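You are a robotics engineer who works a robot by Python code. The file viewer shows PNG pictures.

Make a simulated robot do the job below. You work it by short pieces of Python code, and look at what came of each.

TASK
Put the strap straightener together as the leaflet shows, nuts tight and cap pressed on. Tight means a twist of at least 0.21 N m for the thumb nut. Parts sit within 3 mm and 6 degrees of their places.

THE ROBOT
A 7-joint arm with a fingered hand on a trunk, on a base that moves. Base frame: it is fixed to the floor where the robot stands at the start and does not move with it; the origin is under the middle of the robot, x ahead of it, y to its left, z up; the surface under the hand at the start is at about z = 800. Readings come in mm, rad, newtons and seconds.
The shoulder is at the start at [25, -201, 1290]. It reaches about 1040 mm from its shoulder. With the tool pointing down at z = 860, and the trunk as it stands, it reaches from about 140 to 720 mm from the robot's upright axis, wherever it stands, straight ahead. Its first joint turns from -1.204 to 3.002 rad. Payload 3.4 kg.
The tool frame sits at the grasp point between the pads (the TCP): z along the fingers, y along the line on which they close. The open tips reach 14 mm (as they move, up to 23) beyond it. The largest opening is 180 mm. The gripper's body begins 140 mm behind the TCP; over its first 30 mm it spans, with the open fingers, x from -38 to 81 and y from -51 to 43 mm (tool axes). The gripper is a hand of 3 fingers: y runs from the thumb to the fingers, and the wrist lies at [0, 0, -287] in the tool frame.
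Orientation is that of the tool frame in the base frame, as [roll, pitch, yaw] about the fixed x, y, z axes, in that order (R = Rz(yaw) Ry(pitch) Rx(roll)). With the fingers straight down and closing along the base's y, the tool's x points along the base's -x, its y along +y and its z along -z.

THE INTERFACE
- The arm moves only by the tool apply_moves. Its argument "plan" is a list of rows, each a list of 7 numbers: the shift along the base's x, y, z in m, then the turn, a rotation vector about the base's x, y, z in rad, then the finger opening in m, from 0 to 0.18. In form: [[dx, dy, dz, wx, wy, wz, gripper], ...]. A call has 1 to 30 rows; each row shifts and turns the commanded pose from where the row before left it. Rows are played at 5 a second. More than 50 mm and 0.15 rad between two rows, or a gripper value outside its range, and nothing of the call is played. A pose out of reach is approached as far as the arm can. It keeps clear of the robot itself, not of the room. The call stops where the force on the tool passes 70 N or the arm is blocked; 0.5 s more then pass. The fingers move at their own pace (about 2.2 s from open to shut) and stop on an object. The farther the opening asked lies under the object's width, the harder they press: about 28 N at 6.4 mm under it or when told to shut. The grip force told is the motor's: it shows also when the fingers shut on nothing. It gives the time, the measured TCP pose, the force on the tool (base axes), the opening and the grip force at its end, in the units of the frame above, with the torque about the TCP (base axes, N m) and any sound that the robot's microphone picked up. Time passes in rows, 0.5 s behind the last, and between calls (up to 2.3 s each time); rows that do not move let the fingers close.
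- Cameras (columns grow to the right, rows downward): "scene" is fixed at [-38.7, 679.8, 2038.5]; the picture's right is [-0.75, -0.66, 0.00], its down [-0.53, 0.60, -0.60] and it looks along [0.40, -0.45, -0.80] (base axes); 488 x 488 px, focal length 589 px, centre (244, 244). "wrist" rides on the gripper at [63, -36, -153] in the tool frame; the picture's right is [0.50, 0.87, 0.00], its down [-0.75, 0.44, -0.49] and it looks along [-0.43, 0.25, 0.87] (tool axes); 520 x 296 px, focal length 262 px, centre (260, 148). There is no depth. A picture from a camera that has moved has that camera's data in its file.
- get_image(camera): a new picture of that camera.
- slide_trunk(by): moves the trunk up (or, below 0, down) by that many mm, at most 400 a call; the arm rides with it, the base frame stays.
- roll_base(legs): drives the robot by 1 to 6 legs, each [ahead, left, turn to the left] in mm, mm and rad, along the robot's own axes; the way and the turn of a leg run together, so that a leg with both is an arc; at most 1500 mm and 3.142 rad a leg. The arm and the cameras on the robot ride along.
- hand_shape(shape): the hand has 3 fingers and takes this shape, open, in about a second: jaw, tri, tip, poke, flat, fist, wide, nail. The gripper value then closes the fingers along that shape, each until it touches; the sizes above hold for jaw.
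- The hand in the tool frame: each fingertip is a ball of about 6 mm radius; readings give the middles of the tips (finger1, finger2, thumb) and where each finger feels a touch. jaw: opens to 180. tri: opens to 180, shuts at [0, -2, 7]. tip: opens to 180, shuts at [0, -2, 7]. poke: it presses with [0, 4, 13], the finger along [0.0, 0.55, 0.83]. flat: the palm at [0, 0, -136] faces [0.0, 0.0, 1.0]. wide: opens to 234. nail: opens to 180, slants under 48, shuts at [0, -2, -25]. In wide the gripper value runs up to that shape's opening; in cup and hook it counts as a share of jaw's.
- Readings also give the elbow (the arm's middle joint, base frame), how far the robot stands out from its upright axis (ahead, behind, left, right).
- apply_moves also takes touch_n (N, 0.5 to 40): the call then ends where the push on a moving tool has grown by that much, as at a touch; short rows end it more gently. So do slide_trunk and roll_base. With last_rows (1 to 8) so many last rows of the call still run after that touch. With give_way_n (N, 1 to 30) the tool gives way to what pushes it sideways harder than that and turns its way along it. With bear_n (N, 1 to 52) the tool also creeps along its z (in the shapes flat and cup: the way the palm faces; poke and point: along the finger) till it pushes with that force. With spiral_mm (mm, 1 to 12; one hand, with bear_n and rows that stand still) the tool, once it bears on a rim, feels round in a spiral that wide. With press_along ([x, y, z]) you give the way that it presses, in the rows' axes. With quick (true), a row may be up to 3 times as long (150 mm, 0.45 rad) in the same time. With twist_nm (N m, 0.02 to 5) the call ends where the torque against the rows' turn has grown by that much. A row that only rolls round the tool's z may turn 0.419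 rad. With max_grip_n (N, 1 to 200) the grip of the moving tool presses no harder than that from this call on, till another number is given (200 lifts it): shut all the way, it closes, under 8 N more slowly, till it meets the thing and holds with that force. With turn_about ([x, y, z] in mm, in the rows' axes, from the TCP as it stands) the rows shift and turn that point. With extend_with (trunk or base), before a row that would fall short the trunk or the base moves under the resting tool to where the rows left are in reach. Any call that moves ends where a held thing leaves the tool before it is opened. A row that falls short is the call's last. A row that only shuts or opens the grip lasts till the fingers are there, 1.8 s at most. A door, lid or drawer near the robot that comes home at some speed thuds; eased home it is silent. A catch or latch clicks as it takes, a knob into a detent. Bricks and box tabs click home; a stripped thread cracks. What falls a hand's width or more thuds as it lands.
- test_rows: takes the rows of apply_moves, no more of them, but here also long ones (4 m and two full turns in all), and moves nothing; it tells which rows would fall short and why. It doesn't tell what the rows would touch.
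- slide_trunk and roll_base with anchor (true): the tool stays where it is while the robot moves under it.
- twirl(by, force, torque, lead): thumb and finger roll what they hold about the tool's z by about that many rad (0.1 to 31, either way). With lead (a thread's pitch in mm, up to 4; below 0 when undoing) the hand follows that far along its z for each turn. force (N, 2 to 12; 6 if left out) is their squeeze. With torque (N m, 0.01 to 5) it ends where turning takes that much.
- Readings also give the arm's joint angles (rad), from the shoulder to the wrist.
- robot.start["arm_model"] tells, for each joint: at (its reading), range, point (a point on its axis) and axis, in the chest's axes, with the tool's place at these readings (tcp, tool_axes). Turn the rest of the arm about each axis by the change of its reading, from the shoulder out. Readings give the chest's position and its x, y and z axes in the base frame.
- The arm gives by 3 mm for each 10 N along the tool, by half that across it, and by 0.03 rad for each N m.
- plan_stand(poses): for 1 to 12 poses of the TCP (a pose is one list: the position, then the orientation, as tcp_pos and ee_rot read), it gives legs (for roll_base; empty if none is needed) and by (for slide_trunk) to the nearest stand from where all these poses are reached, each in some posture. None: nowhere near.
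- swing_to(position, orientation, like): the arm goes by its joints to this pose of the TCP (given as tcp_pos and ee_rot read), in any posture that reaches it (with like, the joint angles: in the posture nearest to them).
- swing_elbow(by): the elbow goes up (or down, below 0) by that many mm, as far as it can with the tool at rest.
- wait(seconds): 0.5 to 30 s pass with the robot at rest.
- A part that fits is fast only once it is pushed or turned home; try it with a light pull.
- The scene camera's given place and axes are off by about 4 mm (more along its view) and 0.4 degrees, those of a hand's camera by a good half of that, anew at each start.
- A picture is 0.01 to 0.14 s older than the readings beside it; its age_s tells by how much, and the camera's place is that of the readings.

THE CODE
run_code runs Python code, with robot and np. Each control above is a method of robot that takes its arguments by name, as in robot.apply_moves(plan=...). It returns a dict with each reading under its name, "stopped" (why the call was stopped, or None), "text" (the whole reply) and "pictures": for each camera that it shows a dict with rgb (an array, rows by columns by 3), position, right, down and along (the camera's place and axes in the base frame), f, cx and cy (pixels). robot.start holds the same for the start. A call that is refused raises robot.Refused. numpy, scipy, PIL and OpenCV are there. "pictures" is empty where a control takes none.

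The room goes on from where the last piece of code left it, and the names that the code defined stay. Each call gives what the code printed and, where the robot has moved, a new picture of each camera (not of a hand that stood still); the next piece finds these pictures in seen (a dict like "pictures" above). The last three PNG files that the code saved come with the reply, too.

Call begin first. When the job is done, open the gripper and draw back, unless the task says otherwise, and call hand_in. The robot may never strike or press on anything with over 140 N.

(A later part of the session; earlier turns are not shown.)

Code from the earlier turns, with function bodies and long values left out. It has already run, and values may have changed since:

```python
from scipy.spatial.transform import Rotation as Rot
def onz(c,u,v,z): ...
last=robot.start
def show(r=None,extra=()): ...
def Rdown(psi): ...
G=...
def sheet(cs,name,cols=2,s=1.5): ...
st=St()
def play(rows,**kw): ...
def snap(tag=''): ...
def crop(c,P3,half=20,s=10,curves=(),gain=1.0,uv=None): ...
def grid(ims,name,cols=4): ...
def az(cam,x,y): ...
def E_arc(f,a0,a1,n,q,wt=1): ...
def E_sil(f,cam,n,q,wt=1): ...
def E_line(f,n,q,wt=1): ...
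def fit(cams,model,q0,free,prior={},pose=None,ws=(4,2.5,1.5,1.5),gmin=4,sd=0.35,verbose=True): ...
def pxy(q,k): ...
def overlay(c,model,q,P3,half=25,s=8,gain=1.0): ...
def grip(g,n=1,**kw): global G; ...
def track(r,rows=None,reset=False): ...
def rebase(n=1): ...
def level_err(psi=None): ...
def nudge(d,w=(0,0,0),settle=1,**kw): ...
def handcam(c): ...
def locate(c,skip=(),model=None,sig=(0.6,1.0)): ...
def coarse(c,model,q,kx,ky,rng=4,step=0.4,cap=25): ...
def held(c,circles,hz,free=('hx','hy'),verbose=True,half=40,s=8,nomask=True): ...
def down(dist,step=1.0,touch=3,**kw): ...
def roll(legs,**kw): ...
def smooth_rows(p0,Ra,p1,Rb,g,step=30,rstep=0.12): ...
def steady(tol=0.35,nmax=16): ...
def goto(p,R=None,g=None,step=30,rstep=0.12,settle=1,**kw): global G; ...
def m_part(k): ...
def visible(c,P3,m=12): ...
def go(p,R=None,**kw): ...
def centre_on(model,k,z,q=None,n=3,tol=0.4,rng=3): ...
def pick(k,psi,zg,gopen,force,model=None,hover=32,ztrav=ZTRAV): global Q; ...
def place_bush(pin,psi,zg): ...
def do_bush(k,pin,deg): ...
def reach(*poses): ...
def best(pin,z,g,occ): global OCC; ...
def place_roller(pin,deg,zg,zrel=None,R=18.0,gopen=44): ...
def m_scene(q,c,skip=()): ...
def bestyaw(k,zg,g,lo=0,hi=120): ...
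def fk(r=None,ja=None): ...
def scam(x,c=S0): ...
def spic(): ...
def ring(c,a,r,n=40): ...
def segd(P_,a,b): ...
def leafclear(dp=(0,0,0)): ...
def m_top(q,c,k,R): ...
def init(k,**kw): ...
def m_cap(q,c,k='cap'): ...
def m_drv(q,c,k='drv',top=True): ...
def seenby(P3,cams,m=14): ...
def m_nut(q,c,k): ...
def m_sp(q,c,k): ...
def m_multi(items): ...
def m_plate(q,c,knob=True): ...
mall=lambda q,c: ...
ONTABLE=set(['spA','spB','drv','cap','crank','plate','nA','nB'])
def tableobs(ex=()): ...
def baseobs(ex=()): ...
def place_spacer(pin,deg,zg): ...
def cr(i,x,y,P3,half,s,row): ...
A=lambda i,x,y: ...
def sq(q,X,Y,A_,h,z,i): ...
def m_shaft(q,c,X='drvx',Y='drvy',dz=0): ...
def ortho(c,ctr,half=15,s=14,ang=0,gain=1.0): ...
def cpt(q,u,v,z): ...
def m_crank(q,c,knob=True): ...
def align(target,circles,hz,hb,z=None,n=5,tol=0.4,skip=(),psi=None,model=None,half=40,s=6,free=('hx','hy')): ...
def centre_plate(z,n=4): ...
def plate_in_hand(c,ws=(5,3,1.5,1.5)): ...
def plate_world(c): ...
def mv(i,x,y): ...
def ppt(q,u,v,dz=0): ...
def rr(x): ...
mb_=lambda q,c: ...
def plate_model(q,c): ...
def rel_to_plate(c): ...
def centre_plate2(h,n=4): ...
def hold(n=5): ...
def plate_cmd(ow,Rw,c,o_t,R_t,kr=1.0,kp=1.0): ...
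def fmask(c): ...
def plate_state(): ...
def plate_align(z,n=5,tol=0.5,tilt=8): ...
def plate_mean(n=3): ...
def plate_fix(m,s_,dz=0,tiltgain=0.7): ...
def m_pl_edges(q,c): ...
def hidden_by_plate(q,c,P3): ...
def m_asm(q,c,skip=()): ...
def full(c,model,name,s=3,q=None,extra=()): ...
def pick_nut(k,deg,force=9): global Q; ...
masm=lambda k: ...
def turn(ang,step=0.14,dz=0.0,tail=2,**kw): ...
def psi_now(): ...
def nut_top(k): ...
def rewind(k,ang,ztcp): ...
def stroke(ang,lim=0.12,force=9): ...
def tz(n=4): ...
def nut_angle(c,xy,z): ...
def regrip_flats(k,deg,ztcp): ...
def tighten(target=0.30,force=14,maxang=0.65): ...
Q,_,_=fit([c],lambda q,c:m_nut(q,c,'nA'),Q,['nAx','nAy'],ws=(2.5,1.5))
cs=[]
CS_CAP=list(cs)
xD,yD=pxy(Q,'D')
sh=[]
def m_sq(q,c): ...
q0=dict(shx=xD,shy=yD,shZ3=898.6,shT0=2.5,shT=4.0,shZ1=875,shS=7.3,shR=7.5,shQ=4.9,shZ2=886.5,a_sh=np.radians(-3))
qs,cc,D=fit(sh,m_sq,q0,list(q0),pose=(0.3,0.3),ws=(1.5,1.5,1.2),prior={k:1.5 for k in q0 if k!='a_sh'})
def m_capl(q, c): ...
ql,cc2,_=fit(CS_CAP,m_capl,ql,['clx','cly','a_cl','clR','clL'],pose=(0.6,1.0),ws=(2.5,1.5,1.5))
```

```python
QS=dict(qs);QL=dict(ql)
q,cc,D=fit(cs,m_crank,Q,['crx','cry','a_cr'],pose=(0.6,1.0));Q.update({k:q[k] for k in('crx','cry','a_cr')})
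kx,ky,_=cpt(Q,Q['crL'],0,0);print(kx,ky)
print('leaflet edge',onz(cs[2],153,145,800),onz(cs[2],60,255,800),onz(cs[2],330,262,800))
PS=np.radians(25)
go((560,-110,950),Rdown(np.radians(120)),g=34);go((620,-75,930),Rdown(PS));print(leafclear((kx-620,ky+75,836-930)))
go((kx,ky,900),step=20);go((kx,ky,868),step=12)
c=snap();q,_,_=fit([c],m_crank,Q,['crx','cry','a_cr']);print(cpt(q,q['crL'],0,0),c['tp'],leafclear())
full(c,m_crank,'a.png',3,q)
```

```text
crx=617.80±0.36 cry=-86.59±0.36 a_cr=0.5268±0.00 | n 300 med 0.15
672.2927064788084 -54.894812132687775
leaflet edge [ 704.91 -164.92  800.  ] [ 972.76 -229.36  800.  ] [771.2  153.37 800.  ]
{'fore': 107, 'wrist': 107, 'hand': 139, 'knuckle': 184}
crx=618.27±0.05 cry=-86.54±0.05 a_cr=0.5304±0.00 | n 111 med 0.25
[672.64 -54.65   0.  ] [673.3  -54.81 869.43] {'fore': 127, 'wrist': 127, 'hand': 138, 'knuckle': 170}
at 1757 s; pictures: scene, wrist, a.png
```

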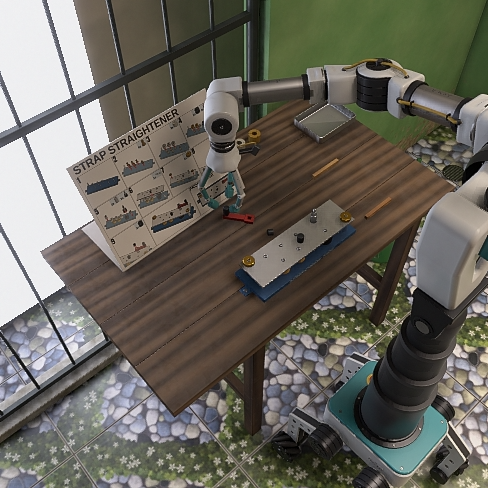

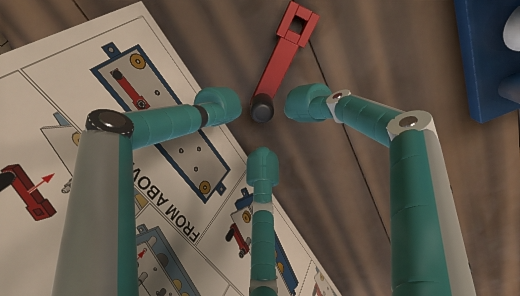

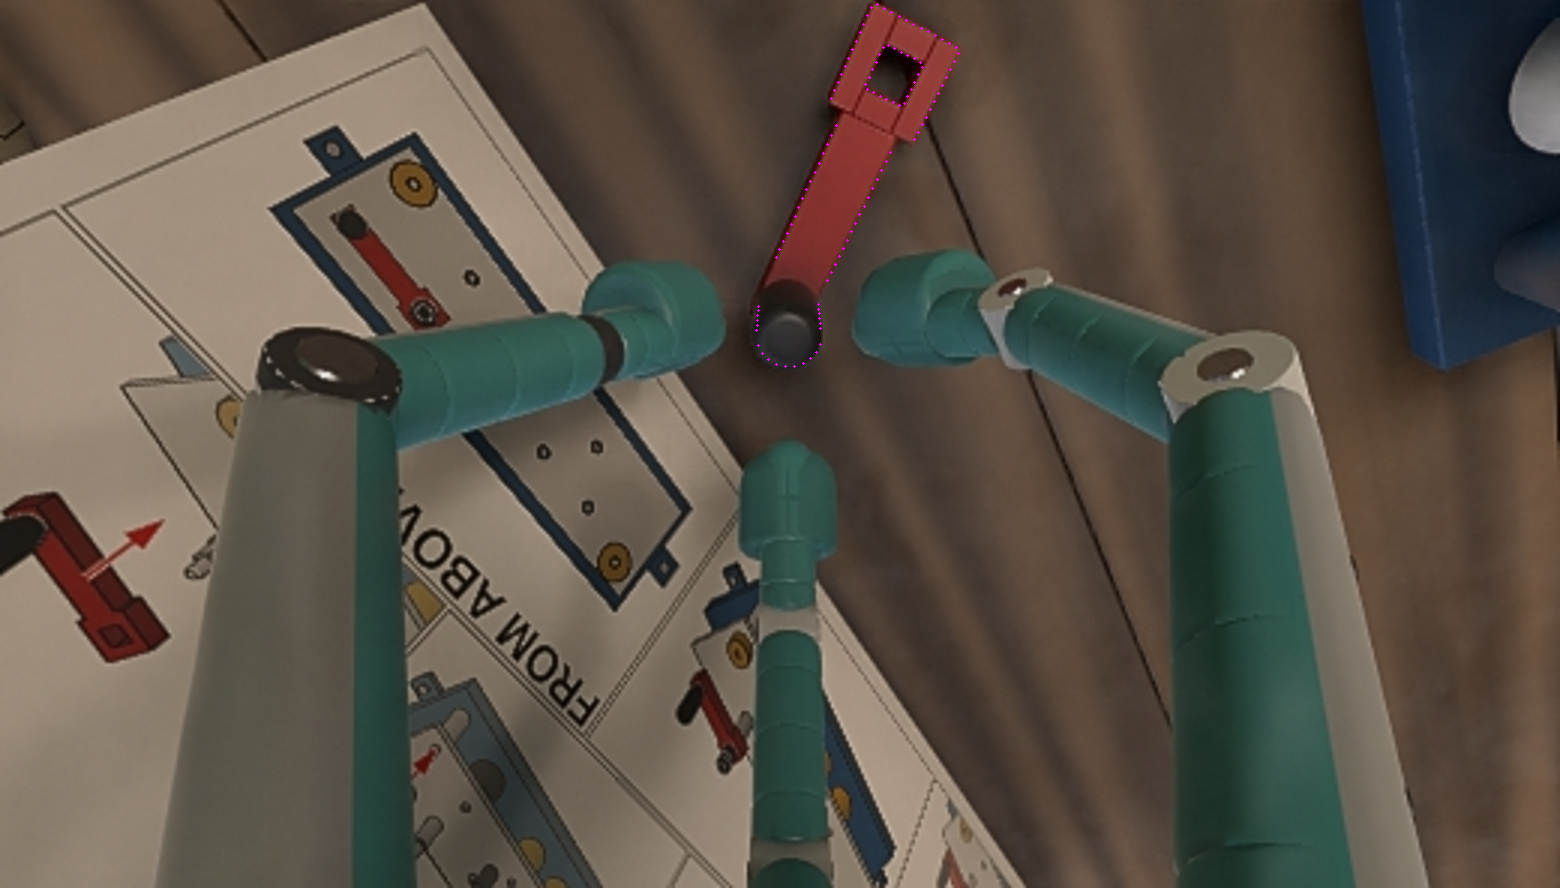

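```python
Q.update({k:q[k] for k in('crx','cry','a_cr')});kx,ky,_=cpt(Q,Q['crL'],0,0)
PS=np.radians(30);goto(st.p+np.r_[kx-c['tp'][0],ky-c['tp'][1],0],Rot.from_euler('z',np.radians(5)).as_matrix()@st.R)
goto(st.p+[0,0,835-c['tp'][2]],step=8,touch_n=3)
for i in range(4):
    c=snap();q,_,_=fit([c],m_crank,Q,['crx','cry','a_cr'],verbose=False);d=np.r_[cpt(q,q['crL'],0,0)[:2],835]-c['tp'];w=level_err();print(d,w*1000)
    if np.hypot(*d[:2])<0.4 and abs(d[2])<1 and np.linalg.norm(w)<0.007: break
    nudge(d*0.8,w*0.6*(np.linalg.norm(w)>0.005));steady()
cA=c
grip(0,3,max_grip_n=11);show(extra=['touch','fingertips'])
cB=snap()
q2,_,_=fit([cB],m_crank,q,['crx','cry','a_cr']);print(q['crx'],q['cry'],q['a_cr'])
F0=robot.wait(seconds=2);track(F0);print(F0['mean force'])
grid([overlay(cA,m_crank,q,cpt(q,32,0,815),75,5),overlay(cB,m_crank,q2,cpt(q,32,0,815),75,5)],'a.png',2)
```

```text
[ 0.25 -0.51  0.61] [ 1.2  -3.84  0.  ]
[ 0.18 -0.38  0.47] [ 0.1  -3.87  0.  ]
[-0.23 -0.14 -0.62] [ 0.35 -4.    0.  ]
t 1766.2 stop None tcp [673.2, -54.6, 835.7] rot [3.14, -0.004, -2.619] F [-0.2, -0.3, 0.2] T [-0.01, 0.01, 0.0] gap 13.4 gf 10.9 ('touch', [[8.1, 5.1, 7.4], [-7.9, 5.3, 6.9], [-0.5, -7.0, 6.7]]) ('fingertips', [[11.9, 6.5, 7.8], [-11.4, 5.7, 6.8], [0.0, -11.6, 6.6]])
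crx=616.87±0.05 cry=-85.30±0.04 a_cr=0.5424±0.00 | n 94 med 0.19
617.9638449840706 -86.81739200359816 0.5310648854889055
[0.24, 0.13, -0.02]
at 1768 s; pictures: scene, wrist, a.png
```

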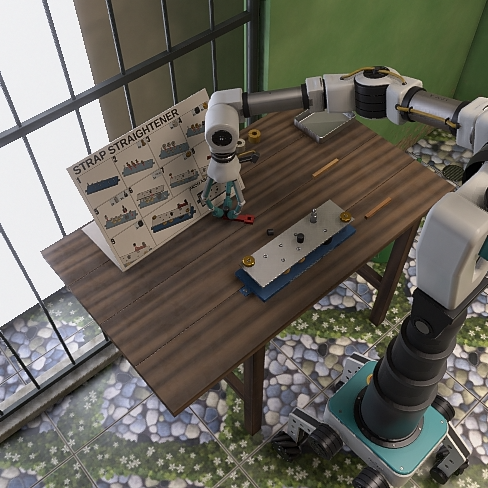

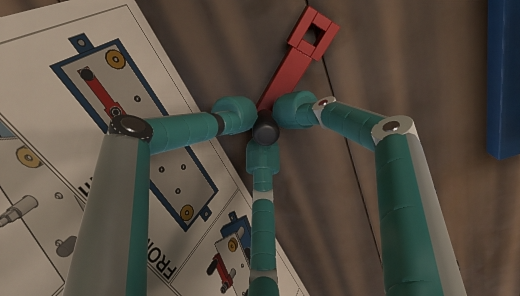

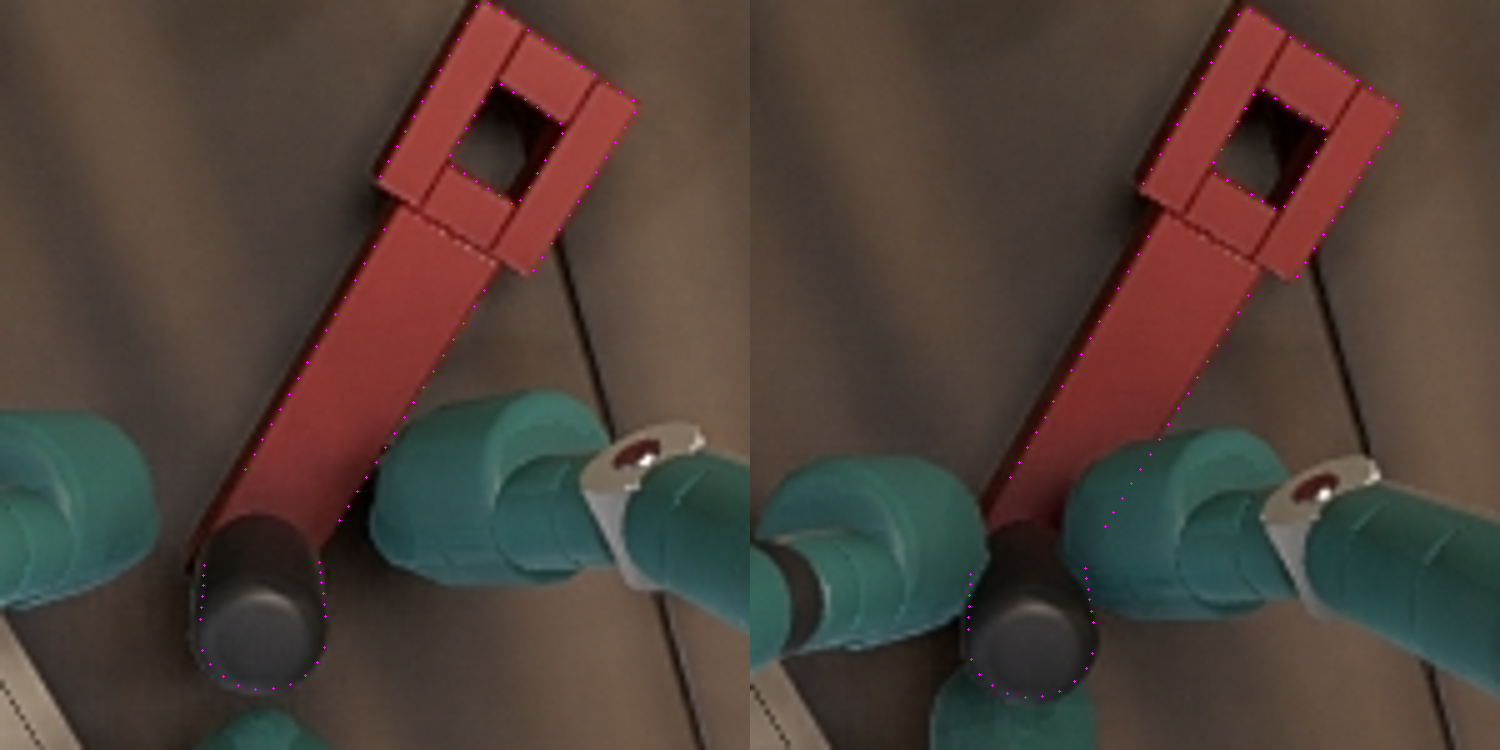

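```python
def cR(q): return Rot.from_euler('ZYX',[q['a_y'],q['a_p'],q['a_r']]).as_matrix()
def c3(q,u,v,w): return np.array([q['x'],q['y'],q['z']])+cR(q)@np.array([u,v,w])
def m_cr3(q,c,hole=True,knob=True):
    els=[];S=[(1,1),(-1,1),(-1,-1),(1,-1),(1,1)]
    for i in range(4):
        (a,b),(a2,b2)=S[i],S[i+1]
        if hole: els.append(E_line(lambda q,a=a,b=b,a2=a2,b2=b2:(c3(q,a*q['I'],b*q['I'],0),c3(q,a2*q['I'],b2*q['I'],0)),8,q))
        if i!=3: els.append(E_line(lambda q,a=a,b=b,a2=a2,b2=b2:(c3(q,a*q['O'],b*q['O'],0),c3(q,a2*q['O'],b2*q['O'],0)),16,q))
    for s_ in(1,-1): els.append(E_line(lambda q,s_=s_:(c3(q,14,s_*q['W'],-0.7),c3(q,44,s_*q['W'],-0.7)),20,q))
    if knob:
        k=c3(q,q['L'],0,q['KH']);a=az(c,k[0],k[1]);els.append(E_arc(lambda q:(*c3(q,q['L'],0,q['KH']),q['KR']),a+1.7,a+2*np.pi-1.7,16,q))
    return els
q3=dict(x=q['crx'],y=q['cry'],z=809.6,a_y=q['a_cr'],a_p=0,a_r=0,I=5.5,O=12,W=7.9,L=63,KH=28.6,KR=8.2)
q3,_,_=fit([cA],m_cr3,q3,['x','y','a_y','I','O','W','KH','KR'],ws=(2,1.5,1.2));Q3=dict(q3)
def totool(q,c): return c['tR'].T@(c3(q,0,0,0)-c['tp']),c['tR'].T@cR(q)
def fromtool(H,c):
    p=c['tp']+c['tR']@H[0];e=Rot.from_matrix(c['tR']@H[1]).as_euler('ZYX');q=dict(Q3);q.update(x=p[0],y=p[1],z=p[2],a_y=e[0],a_p=e[1],a_r=e[2]);return q
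def heldcr(c,H,hole=True,verbose=True):
    q=fromtool(H,c);m=lambda q,c:m_cr3(q,c,hole)
    q,_,_=fit([c],m,q,['x','y','z','a_y','a_p','a_r'],ws=(3,2,1.5,1.2),verbose=verbose,prior=dict(a_p=0.05,a_r=0.05));return q,totool(q,c)
HA=totool(q3,cA);qB,HB=heldcr(cB,HA);print(HA[0],HB[0])
goto(st.p+[0,0,20],step=5);c=snap();qC,HC=heldcr(c,HB);print(HC[0])
r=track(robot.wait(seconds=2));print(r['mean force'])
grid([overlay(cB,m_cr3,qB,c3(qB,32,0,5),75,5),overlay(c,m_cr3,qC,c3(qC,32,0,5),75,5)],'a.png',2)
```

```text
x=617.99±0.04 y=-86.80±0.04 a_y=0.5201±0.00 I=5.59±0.04 O=11.91±0.04 W=7.60±0.04 KH=29.87±0.57 KR=8.73±0.23 | n 134 med 0.12
x=616.65±0.06 y=-85.06±0.06 z=808.02±0.32 a_y=0.5315±0.00 a_p=-0.0017±0.02 a_r=0.0264±0.01 | n 126 med 0.11
[63.18 -0.56 26.25] [63.49  1.57 27.63]
x=616.69±0.06 y=-85.98±0.07 z=828.24±0.36 a_y=0.5288±0.00 a_p=-0.0210±0.02 a_r=-0.0092±0.01 | n 125 med 0.11
[63.51  1.65 27.97]
[-0.03, 0.11, -0.3]
at 1773 s; pictures: scene, wrist, a.png
```

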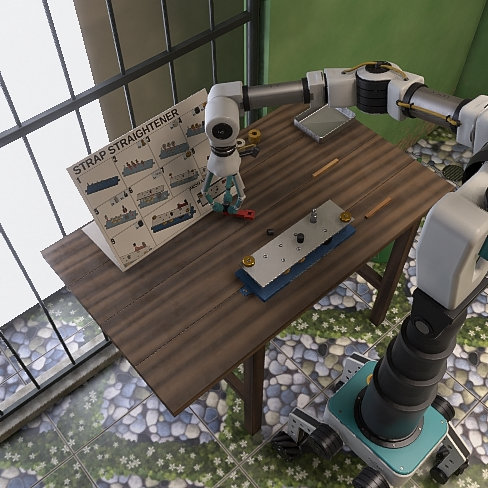

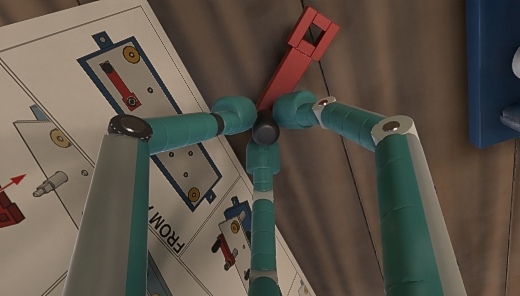

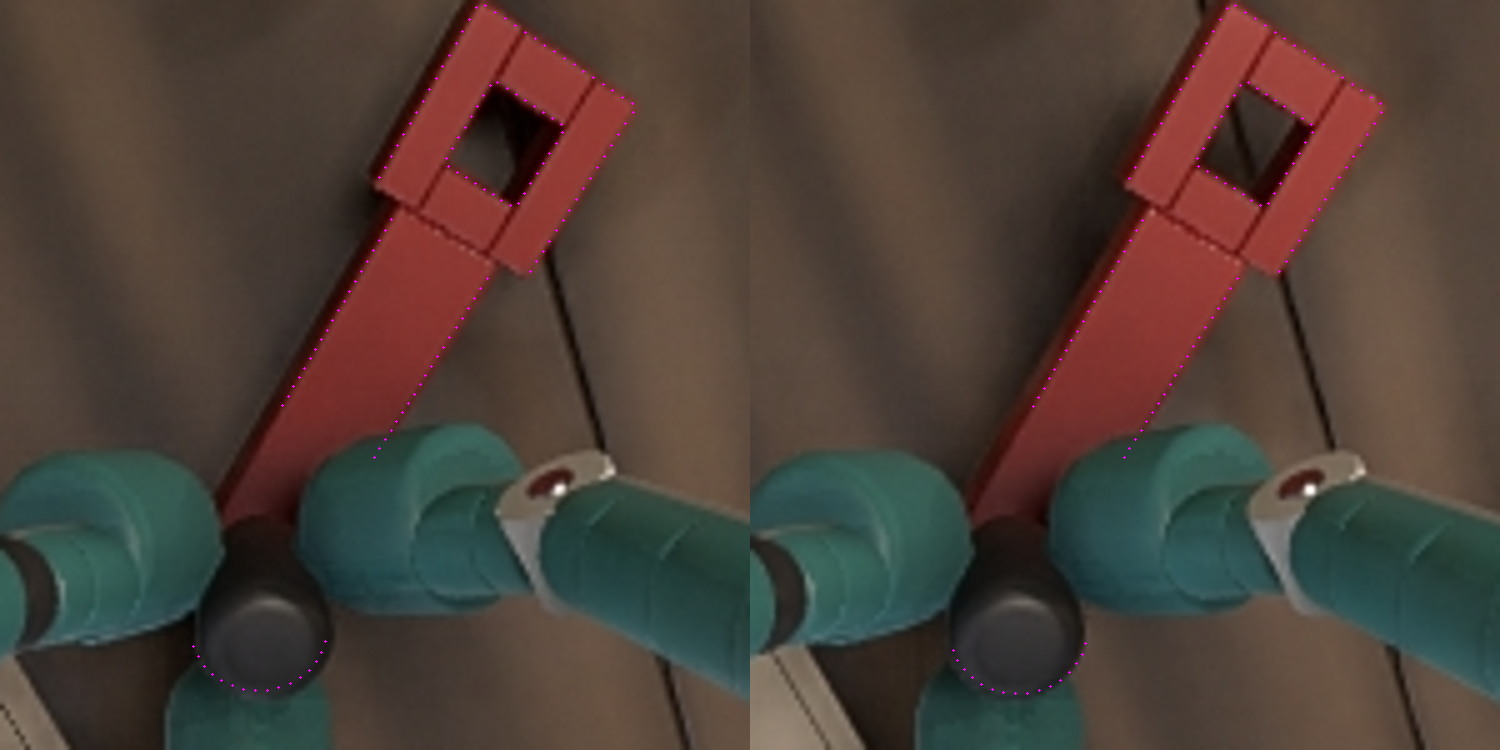

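```python
H=HC
go((kx-10,ky-5,900),step=15);go((570,-120,965),step=25)
go((540,-160,965),Rdown(np.radians(150)),step=25);
yaw_t=QS['a_sh']-np.pi/2
dpsi=(yaw_t-qC['a_y'])%(2*np.pi);PS2=PS+dpsi;print(np.degrees(PS2))
Rt=Rdown(PS2);off=Rt@H[0];pT=np.array([QS['shx'],QS['shy'],0])-off;print(pT)
go((pT[0],pT[1],965),Rt,step=25);print(last['elbow'],last['joint angles'])
go((pT[0],pT[1],947),step=10)
c=locate(snap(),model=masm('D'));qC,H=heldcr(c,H);print(c['D'],H[0])
full(c,lambda q,c:m_cr3(qC,c)+m_sq(QS,c) if 0 else m_asm(q,c,('D',)),'a.png',3,extra=[e[0](qC) for e in m_cr3(qC,c)]+[e[0](QS) for e in m_sq(QS,c)[:1]])
```

```text
266.29617869389523
[ 457.95 -224.62   27.97]
[317.2, -549.5, 1276.2] [1.489, 0.845, -1.573, 2.019, -1.665, 1.536, -2.0]
x=463.82±0.07 y=-161.54±0.04 z=923.16±0.29 a_y=-1.6347±0.00 a_p=-0.0466±0.02 a_r=0.0246±0.01 | n 123 med 0.14
[-0.65  0.13  0.15  0.06  0.17 -0.09] [63.91  1.68 25.61]
at 1793 s; pictures: scene, wrist, a.png
```

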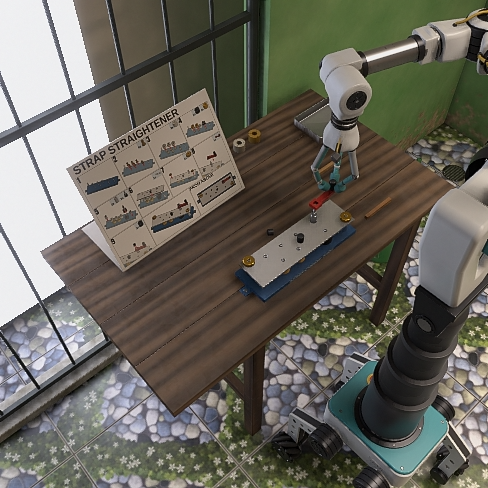

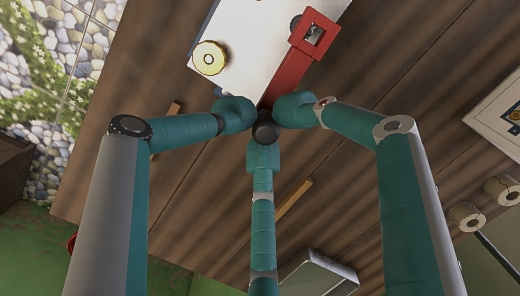

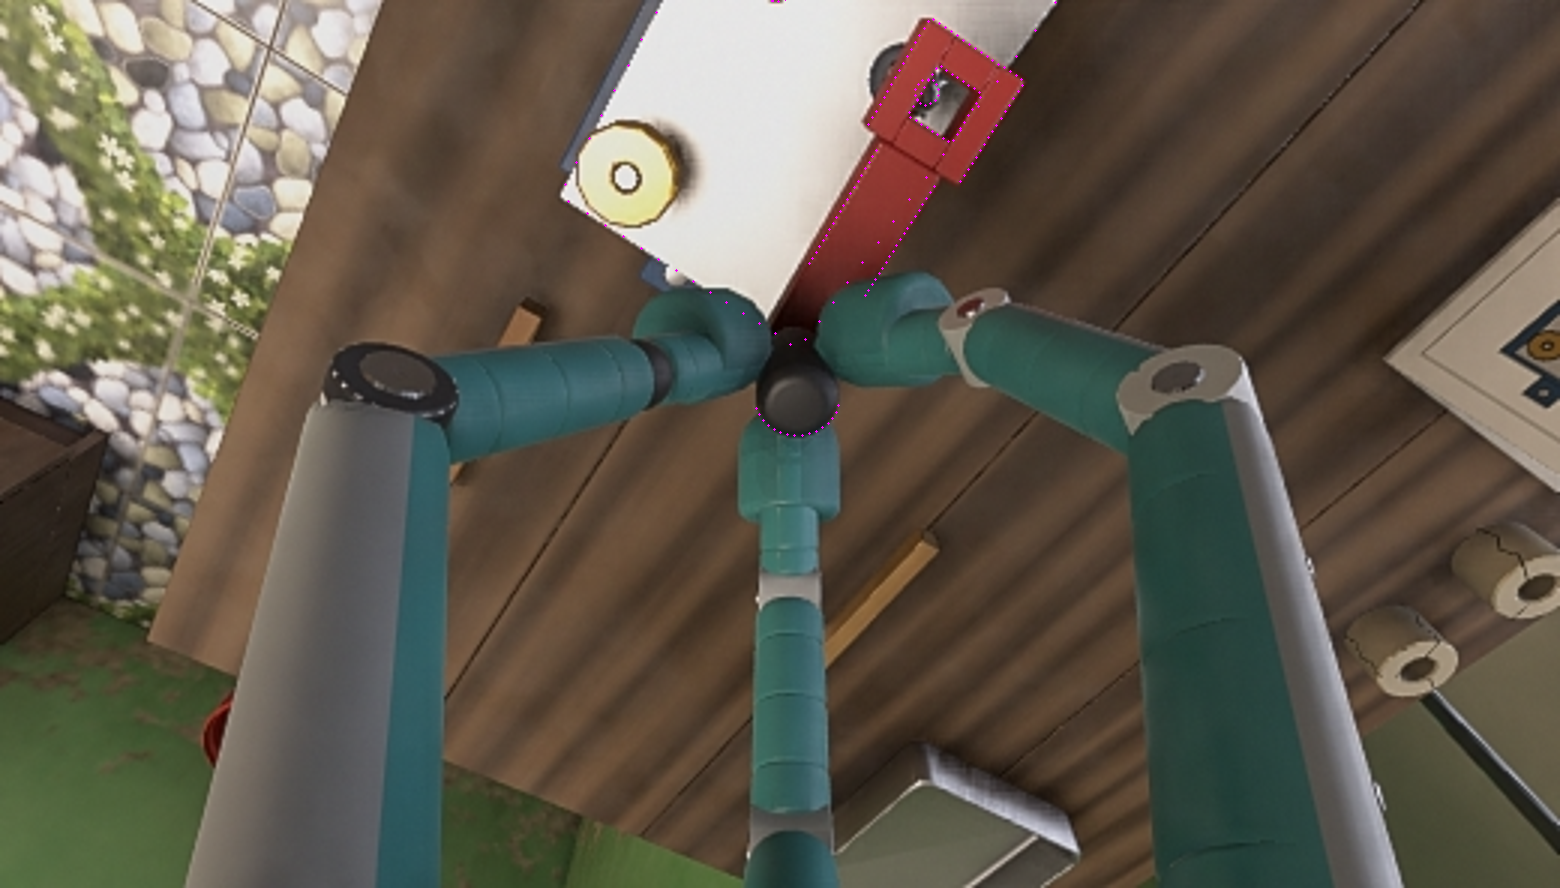

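```python
def heldcr2(c,H,hole=True,verbose=False,free=('x','y','a_y')):
    q=fromtool(H,c);m=lambda q,c:m_cr3(q,c,hole,False)
    q,_,_=fit([c],m,q,list(free),ws=(3,2,1.5,1.2),verbose=verbose);return q,totool(q,c)
H=(HC[0]*[1,1,0]+[0,0,27.3],HC[1])
def cr_check(hole=True):
    global H
    c=locate(snap(),model=masm('D'));q,H_=heldcr2(c,H,hole)
    print('hub',np.round([q['x'],q['y'],q['z']],2),'err',np.round([q['x']-QS['shx'],q['y']-QS['shy']],2),'yaw err',round(np.degrees(q['a_y']-yaw_t),1),'tool',H_[0],'tp',c['tp'],'D',c['D'])
    im=crop(c,c3(q,0,0,0),26,10,[e[0](q) for e in m_cr3(q,c,hole,False)]+[e[0](QS) for e in m_sq(QS,c)[:1]])
    return c,q,im
ims=[]
goto(st.p+[0,0,-9],step=4)
for i in range(3):
    c,q,im=cr_check();e=np.array([QS['shx']-q['x'],QS['shy']-q['y'],0])
    if np.linalg.norm(e)<0.45: break
    nudge(e*0.8);steady()
ims.append(im)
down(7,1,2);steady();c,q,im=cr_check();ims.append(im)
grid(ims,'a.png',2)
```

```text
hub [ 464.66 -161.17  911.25] err [0.97 0.18] yaw err 0.1 tool [63.96  2.01 27.3 ] tp [ 458.55 -224.84  938.59] D [-0.97 -0.35  0.41 -0.06  0.27  0.03]
hub [ 464.19 -160.86  911.  ] err [0.5  0.49] yaw err 0.2 tool [63.96  2.04 27.3 ] tp [ 458.05 -224.54  938.34] D [-1.07 -0.35  0.36 -0.07  0.29  0.03]
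hub [ 462.83 -161.45  910.56] err [-0.86 -0.1 ] yaw err 0.1 tool [63.96  2.04 27.3 ] tp [ 456.68 -225.16  937.83] D [ 0.01 -0.16  0.1  -0.02 -0.   -0.09]
  down -> z 931.6 F [0.5, -0.4, -0.2] T [0.01, 0.01, 0.03] stop  
hub [ 464.01 -162.22  904.07] err [ 0.32 -0.87] yaw err -0.5 tool [63.83  2.64 27.3 ] tp [ 457.34 -225.75  931.36] D [-0.5   0.83 -0.1   0.21  0.08 -0.17]
at 1801 s; pictures: scene, wrist, a.png
```

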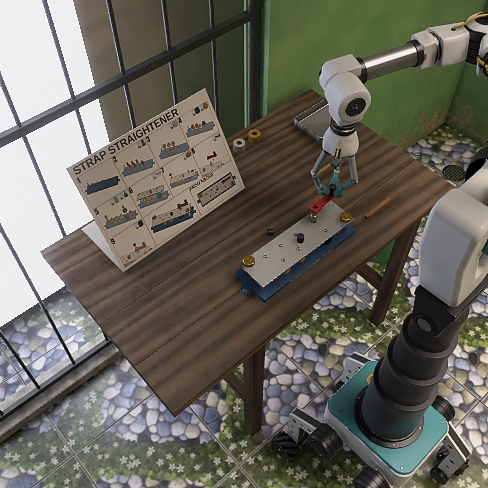

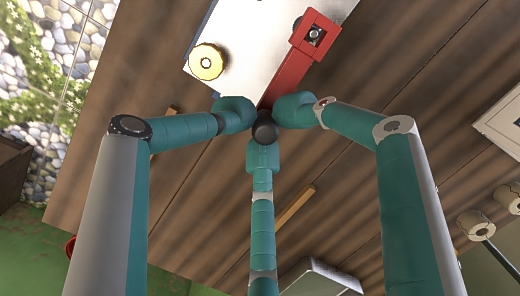

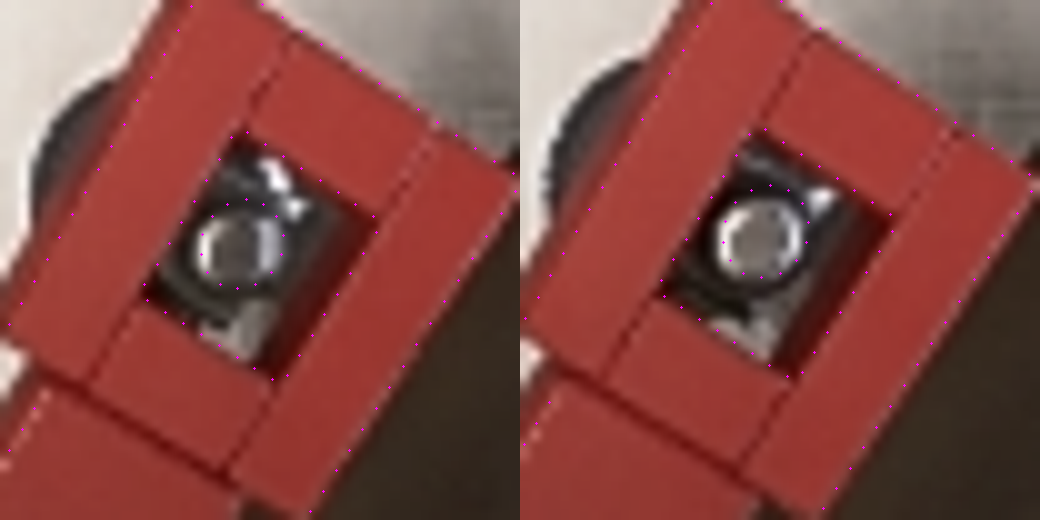

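```python
def cr_rel(hole=True):
    c=locate(snap(),model=masm('D'));q,H_=heldcr2(c,H,hole)
    m=lambda q,c:m_sq(q,c)[:1]
    qt,_,_=fit([c],m,QS,['shx','shy'],ws=(2,1.5,1.2),verbose=False)
    e=np.array([qt['shx']-q['x'],qt['shy']-q['y'],0])
    qf,Hf=heldcr(c,H,hole,False)
    print('hub z',round(q['z'],1),'tip-hub',e[:2],'tip',np.round([qt['shx'],qt['shy']],2),'yaw err',round(np.degrees(q['a_y']-yaw_t),1),'tool',H_[0],'free',Hf[0],np.round([qf['a_p'],qf['a_r']],3),'F',last['force'])
    return e,crop(c,c3(q,0,0,0),26,8,[e_[0](q) for e_ in m_cr3(q,c,hole,False)]+[e_[0](qt) for e_ in m(qt,c)])
ims=[]
down(3,1,2);steady()
for i in range(4):
    e,im=cr_rel()
    if np.linalg.norm(e)<0.4: break
    nudge(e*0.7);steady()
ims.append(im)
for k in range(2):
    down(3,1,2);steady();e,im=cr_rel();ims.append(im)
grid(ims,'a.png',3)
```

```text
down -> z 929.1 F [0.1, -0.7, 0.2] T [-0.02, 0.02, 0.04] stop  
hub z 902.1 tip-hub [-0.34  0.36] tip [ 463.85 -161.62] yaw err -0.6 tool [63.84  2.65 27.3 ] free [63.79 -1.07 13.9 ] [-0.29  0.1 ] F [0.1, 0.2, -0.3]
hub z 901.4 tip-hub [-0.85 -0.73] tip [ 463.64 -161.87] yaw err -0.5 tool [63.84  2.64 27.3 ] free [63.73 -1.06 13.9 ] [-0.28  0.09] F [0.2, -0.1, 0.7]
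hub z 901.4 tip-hub [ 0.91 -0.66] tip [ 463.55 -161.81] yaw err 0.2 tool [64.02  1.81 27.3 ] free [63.97 -1.39 15.44] [-0.27  0.08] F [0.7, 0.6, -0.4]
hub z 901.8 tip-hub [-0.18  0.41] tip [ 463.66 -161.86] yaw err -0.6 tool [63.82  2.64 27.3 ] free [63.75 -0.97 14.31] [-0.29  0.09] F [0.7, 0.2, 0.0]
  down -> z 926.1 F [-0.3, 0.0, 0.8] T [0.0, -0.02, 0.0] stop  
hub z 898.8 tip-hub [0.34 0.32] tip [ 463.76 -162.01] yaw err -0.1 tool [63.86  2.27 27.3 ] free [63.81 -1.11 15.13] [-0.28  0.09] F [0.9, -0.8, -0.3]
  down -> z 922.2 F [-0.7, 0.6, -1.0] T [-0.04, -0.02, -0.03] stop  
hub z 895.1 tip-hub [-0.4  -0.51] tip [ 463.67 -161.9 ] yaw err -0.0 tool [63.87  2.24 27.3 ] free [63.85 -1.11 15.15] [-0.28  0.09] F [0.2, 0.4, -0.3]
at 1809 s; pictures: scene, wrist, a.png
```

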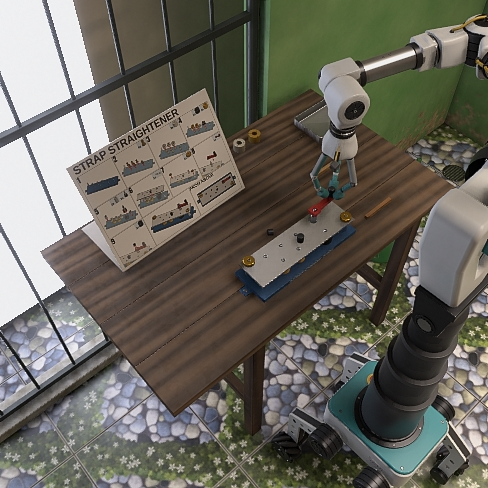

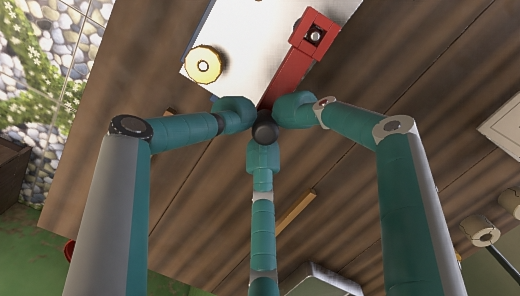

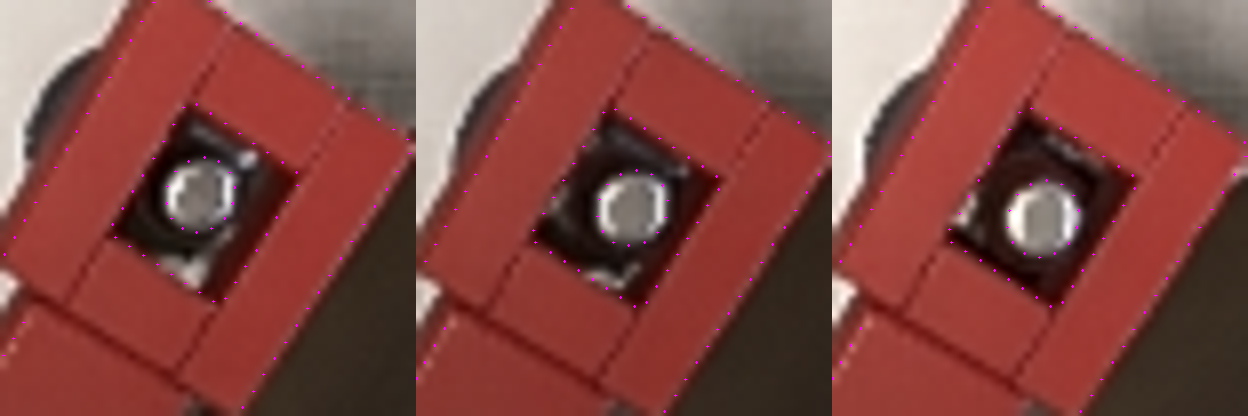

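```python
def cr_rel(hole=True):
    c=locate(snap(),model=masm('D'));q,H_=heldcr2(c,H,hole)
    m=lambda q,c:m_sq(q,c)[:1]
    qt,_,_=fit([c],m,QS,['shx','shy'],ws=(2,1.5,1.2),verbose=False)
    e=np.array([qt['shx']-q['x'],qt['shy']-q['y'],0])
    mm=lambda q,c:m_cr3(q,c,True,False)[:7]
    qf,_,_=fit([c],mm,q,['x','y','z','a_y'],ws=(1.5,1.2),verbose=False)
    print('hub z',round(q['z'],1),'tip-hub',e[:2],'yaw err',round(np.degrees(q['a_y']-yaw_t),1),'tool',H_[0],'z by size',round(qf['z'],1),'F',last['force'],last['ft_torque'])
    return e,crop(c,c3(q,0,0,0),26,8,[e_[0](q) for e_ in m_cr3(q,c,hole,False)]+[e_[0](qt) for e_ in m(qt,c)])
ims=[]
for k in range(3):
    down(3,1,2);steady();e,im=cr_rel();ims.append(im)
grid(ims,'a.png',3)
```

```text
down -> z 919.6 F [-0.7, -0.5, -0.3] T [-0.02, 0.01, -0.02] stop  
hub z 892.5 tip-hub [-0.37 -0.21] yaw err 0.0 tool [63.82  2.23 27.3 ] z by size 895.0 F [0.0, 0.7, -0.1] [-0.04, 0.0, 0.02]
  down -> z 917.7 F [0.6, 0.4, -0.2] T [-0.01, 0.0, -0.03] stop  
hub z 890.7 tip-hub [-0.03 -0.29] yaw err 0.1 tool [63.83  2.19 27.3 ] z by size 892.8 F [0.0, 0.2, 0.2] [-0.05, 0.02, 0.01]
  down -> z 914.0 F [0.5, 0.8, -0.8] T [0.03, 0.01, 0.01] stop  
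hub z 887.1 tip-hub [ 0.33 -0.08] yaw err -3.0 tool [63.89  2.54 27.3 ] z by size 888.8 F [0.3, 0.1, -0.6] [-0.02, -0.04, -0.02]
at 1814 s; pictures: scene, wrist, a.png
```

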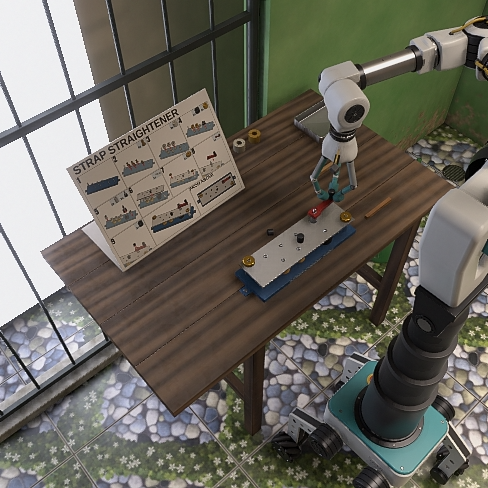

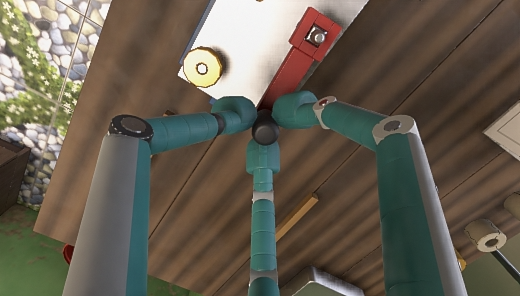

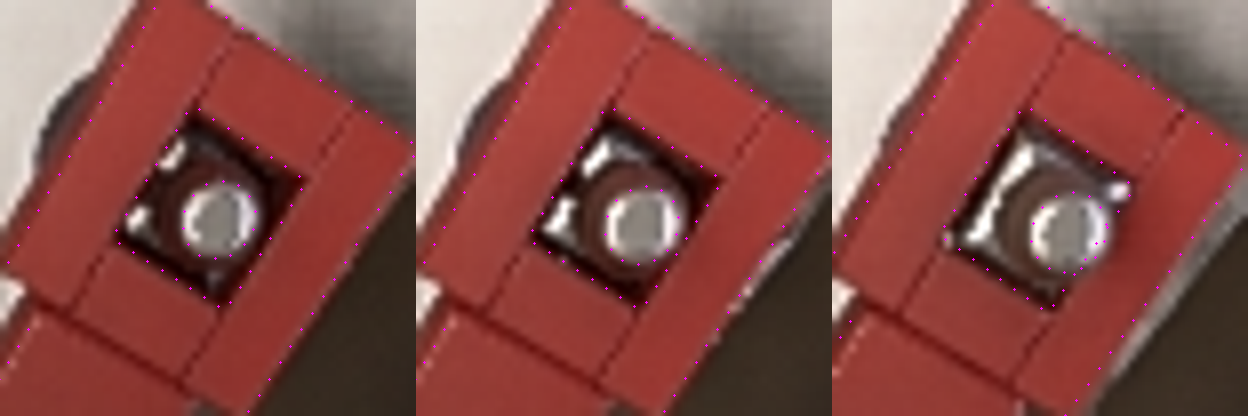

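```python
ims=[]
down(2.5,0.8,2);steady();e,im=cr_rel();ims.append(im)
def swing(ang):
    ctr=np.array([QS['shx'],QS['shy'],0]);n=max(2,int(np.ceil(abs(ang)/0.02)));rows=[];p=st.rp.copy();Rz=Rot.from_euler('z',ang/n).as_matrix()
    for i in range(n):
        p2=ctr+Rz@(p-ctr);rows.append(list((p2-p)/1000)+[0,0,ang/n,G/1000]);p=p2
    r=play(rows+[[0,0,0,0,0,0,G/1000]],touch_n=4);print('  swing',r['stopped'],r['force'],r['ft_torque']);steady()
swing(np.radians(-9));e,im=cr_rel();ims.append(im)
swing(np.radians(4.6));e,im=cr_rel();ims.append(im)
grid(ims,'a.png',3)
```

```text
down -> z 912.1 F [0.8, -0.2, 0.7] T [0.03, -0.03, -0.01] stop  
hub z 884.8 tip-hub [ 1.55 -0.36] yaw err -1.3 tool [64.22  1.41 27.3 ] z by size 888.1 F [-0.1, -0.3, -0.7] [-0.03, -0.02, 0.01]
  swing None [0.2, -0.9, 0.8] [0.06, 0.01, 0.0]
hub z 884.9 tip-hub [ 1.2  -0.25] yaw err -9.9 tool [64.28  1.05 27.31] z by size 887.5 F [0.2, -0.3, 0.2] [0.01, 0.01, 0.01]
  swing None [-0.1, -0.6, -0.1] [-0.01, 0.01, -0.01]
hub z 884.2 tip-hub [-0.45 -0.04] yaw err -8.0 tool [64.26  2.66 27.29] z by size 889.0 F [-0.3, 0.4, -0.1] [0.05, -0.04, -0.03]
at 1822 s; pictures: scene, wrist, a.png
```

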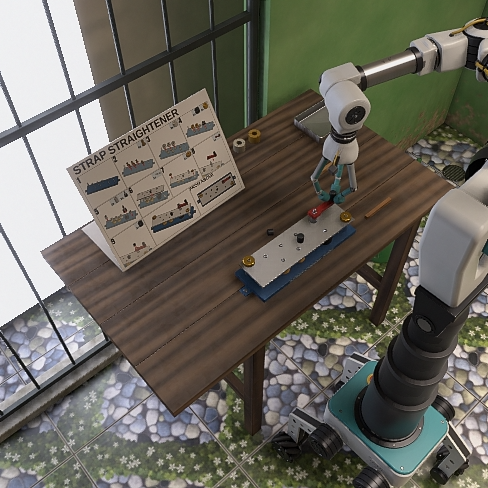

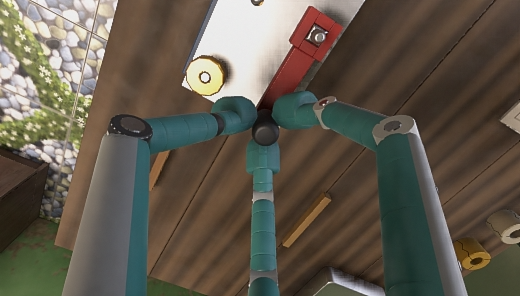

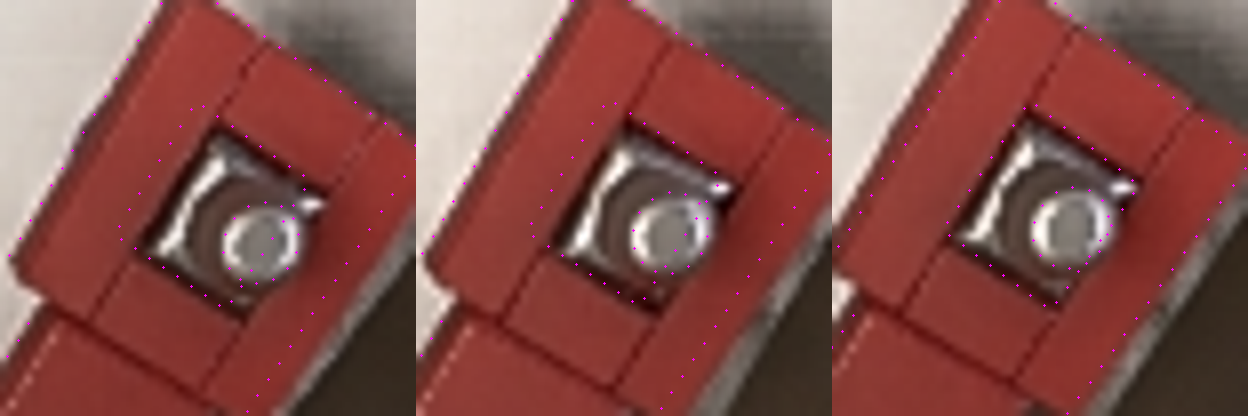

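```python
grip(36,3,max_grip_n=9);goto(st.p+[0,0,40],step=10);rebase()
if 'crank' in ONTABLE: ONTABLE.remove('crank')
go((xD,yD-10,965),g=70)
ck=[]
for psi_ in (266,200,140,80,20):
    go((xD-3,yD-15,945),Rdown(np.radians(psi_)));ck.append(locate(snap(),model=masm('D')))
print(last['elbow'])
sheet(ck,'a.png',2,1.6)
```

```text
[344.9, -510.3, 1200.0]
at 1844 s; pictures: scene, wrist, a.png
```

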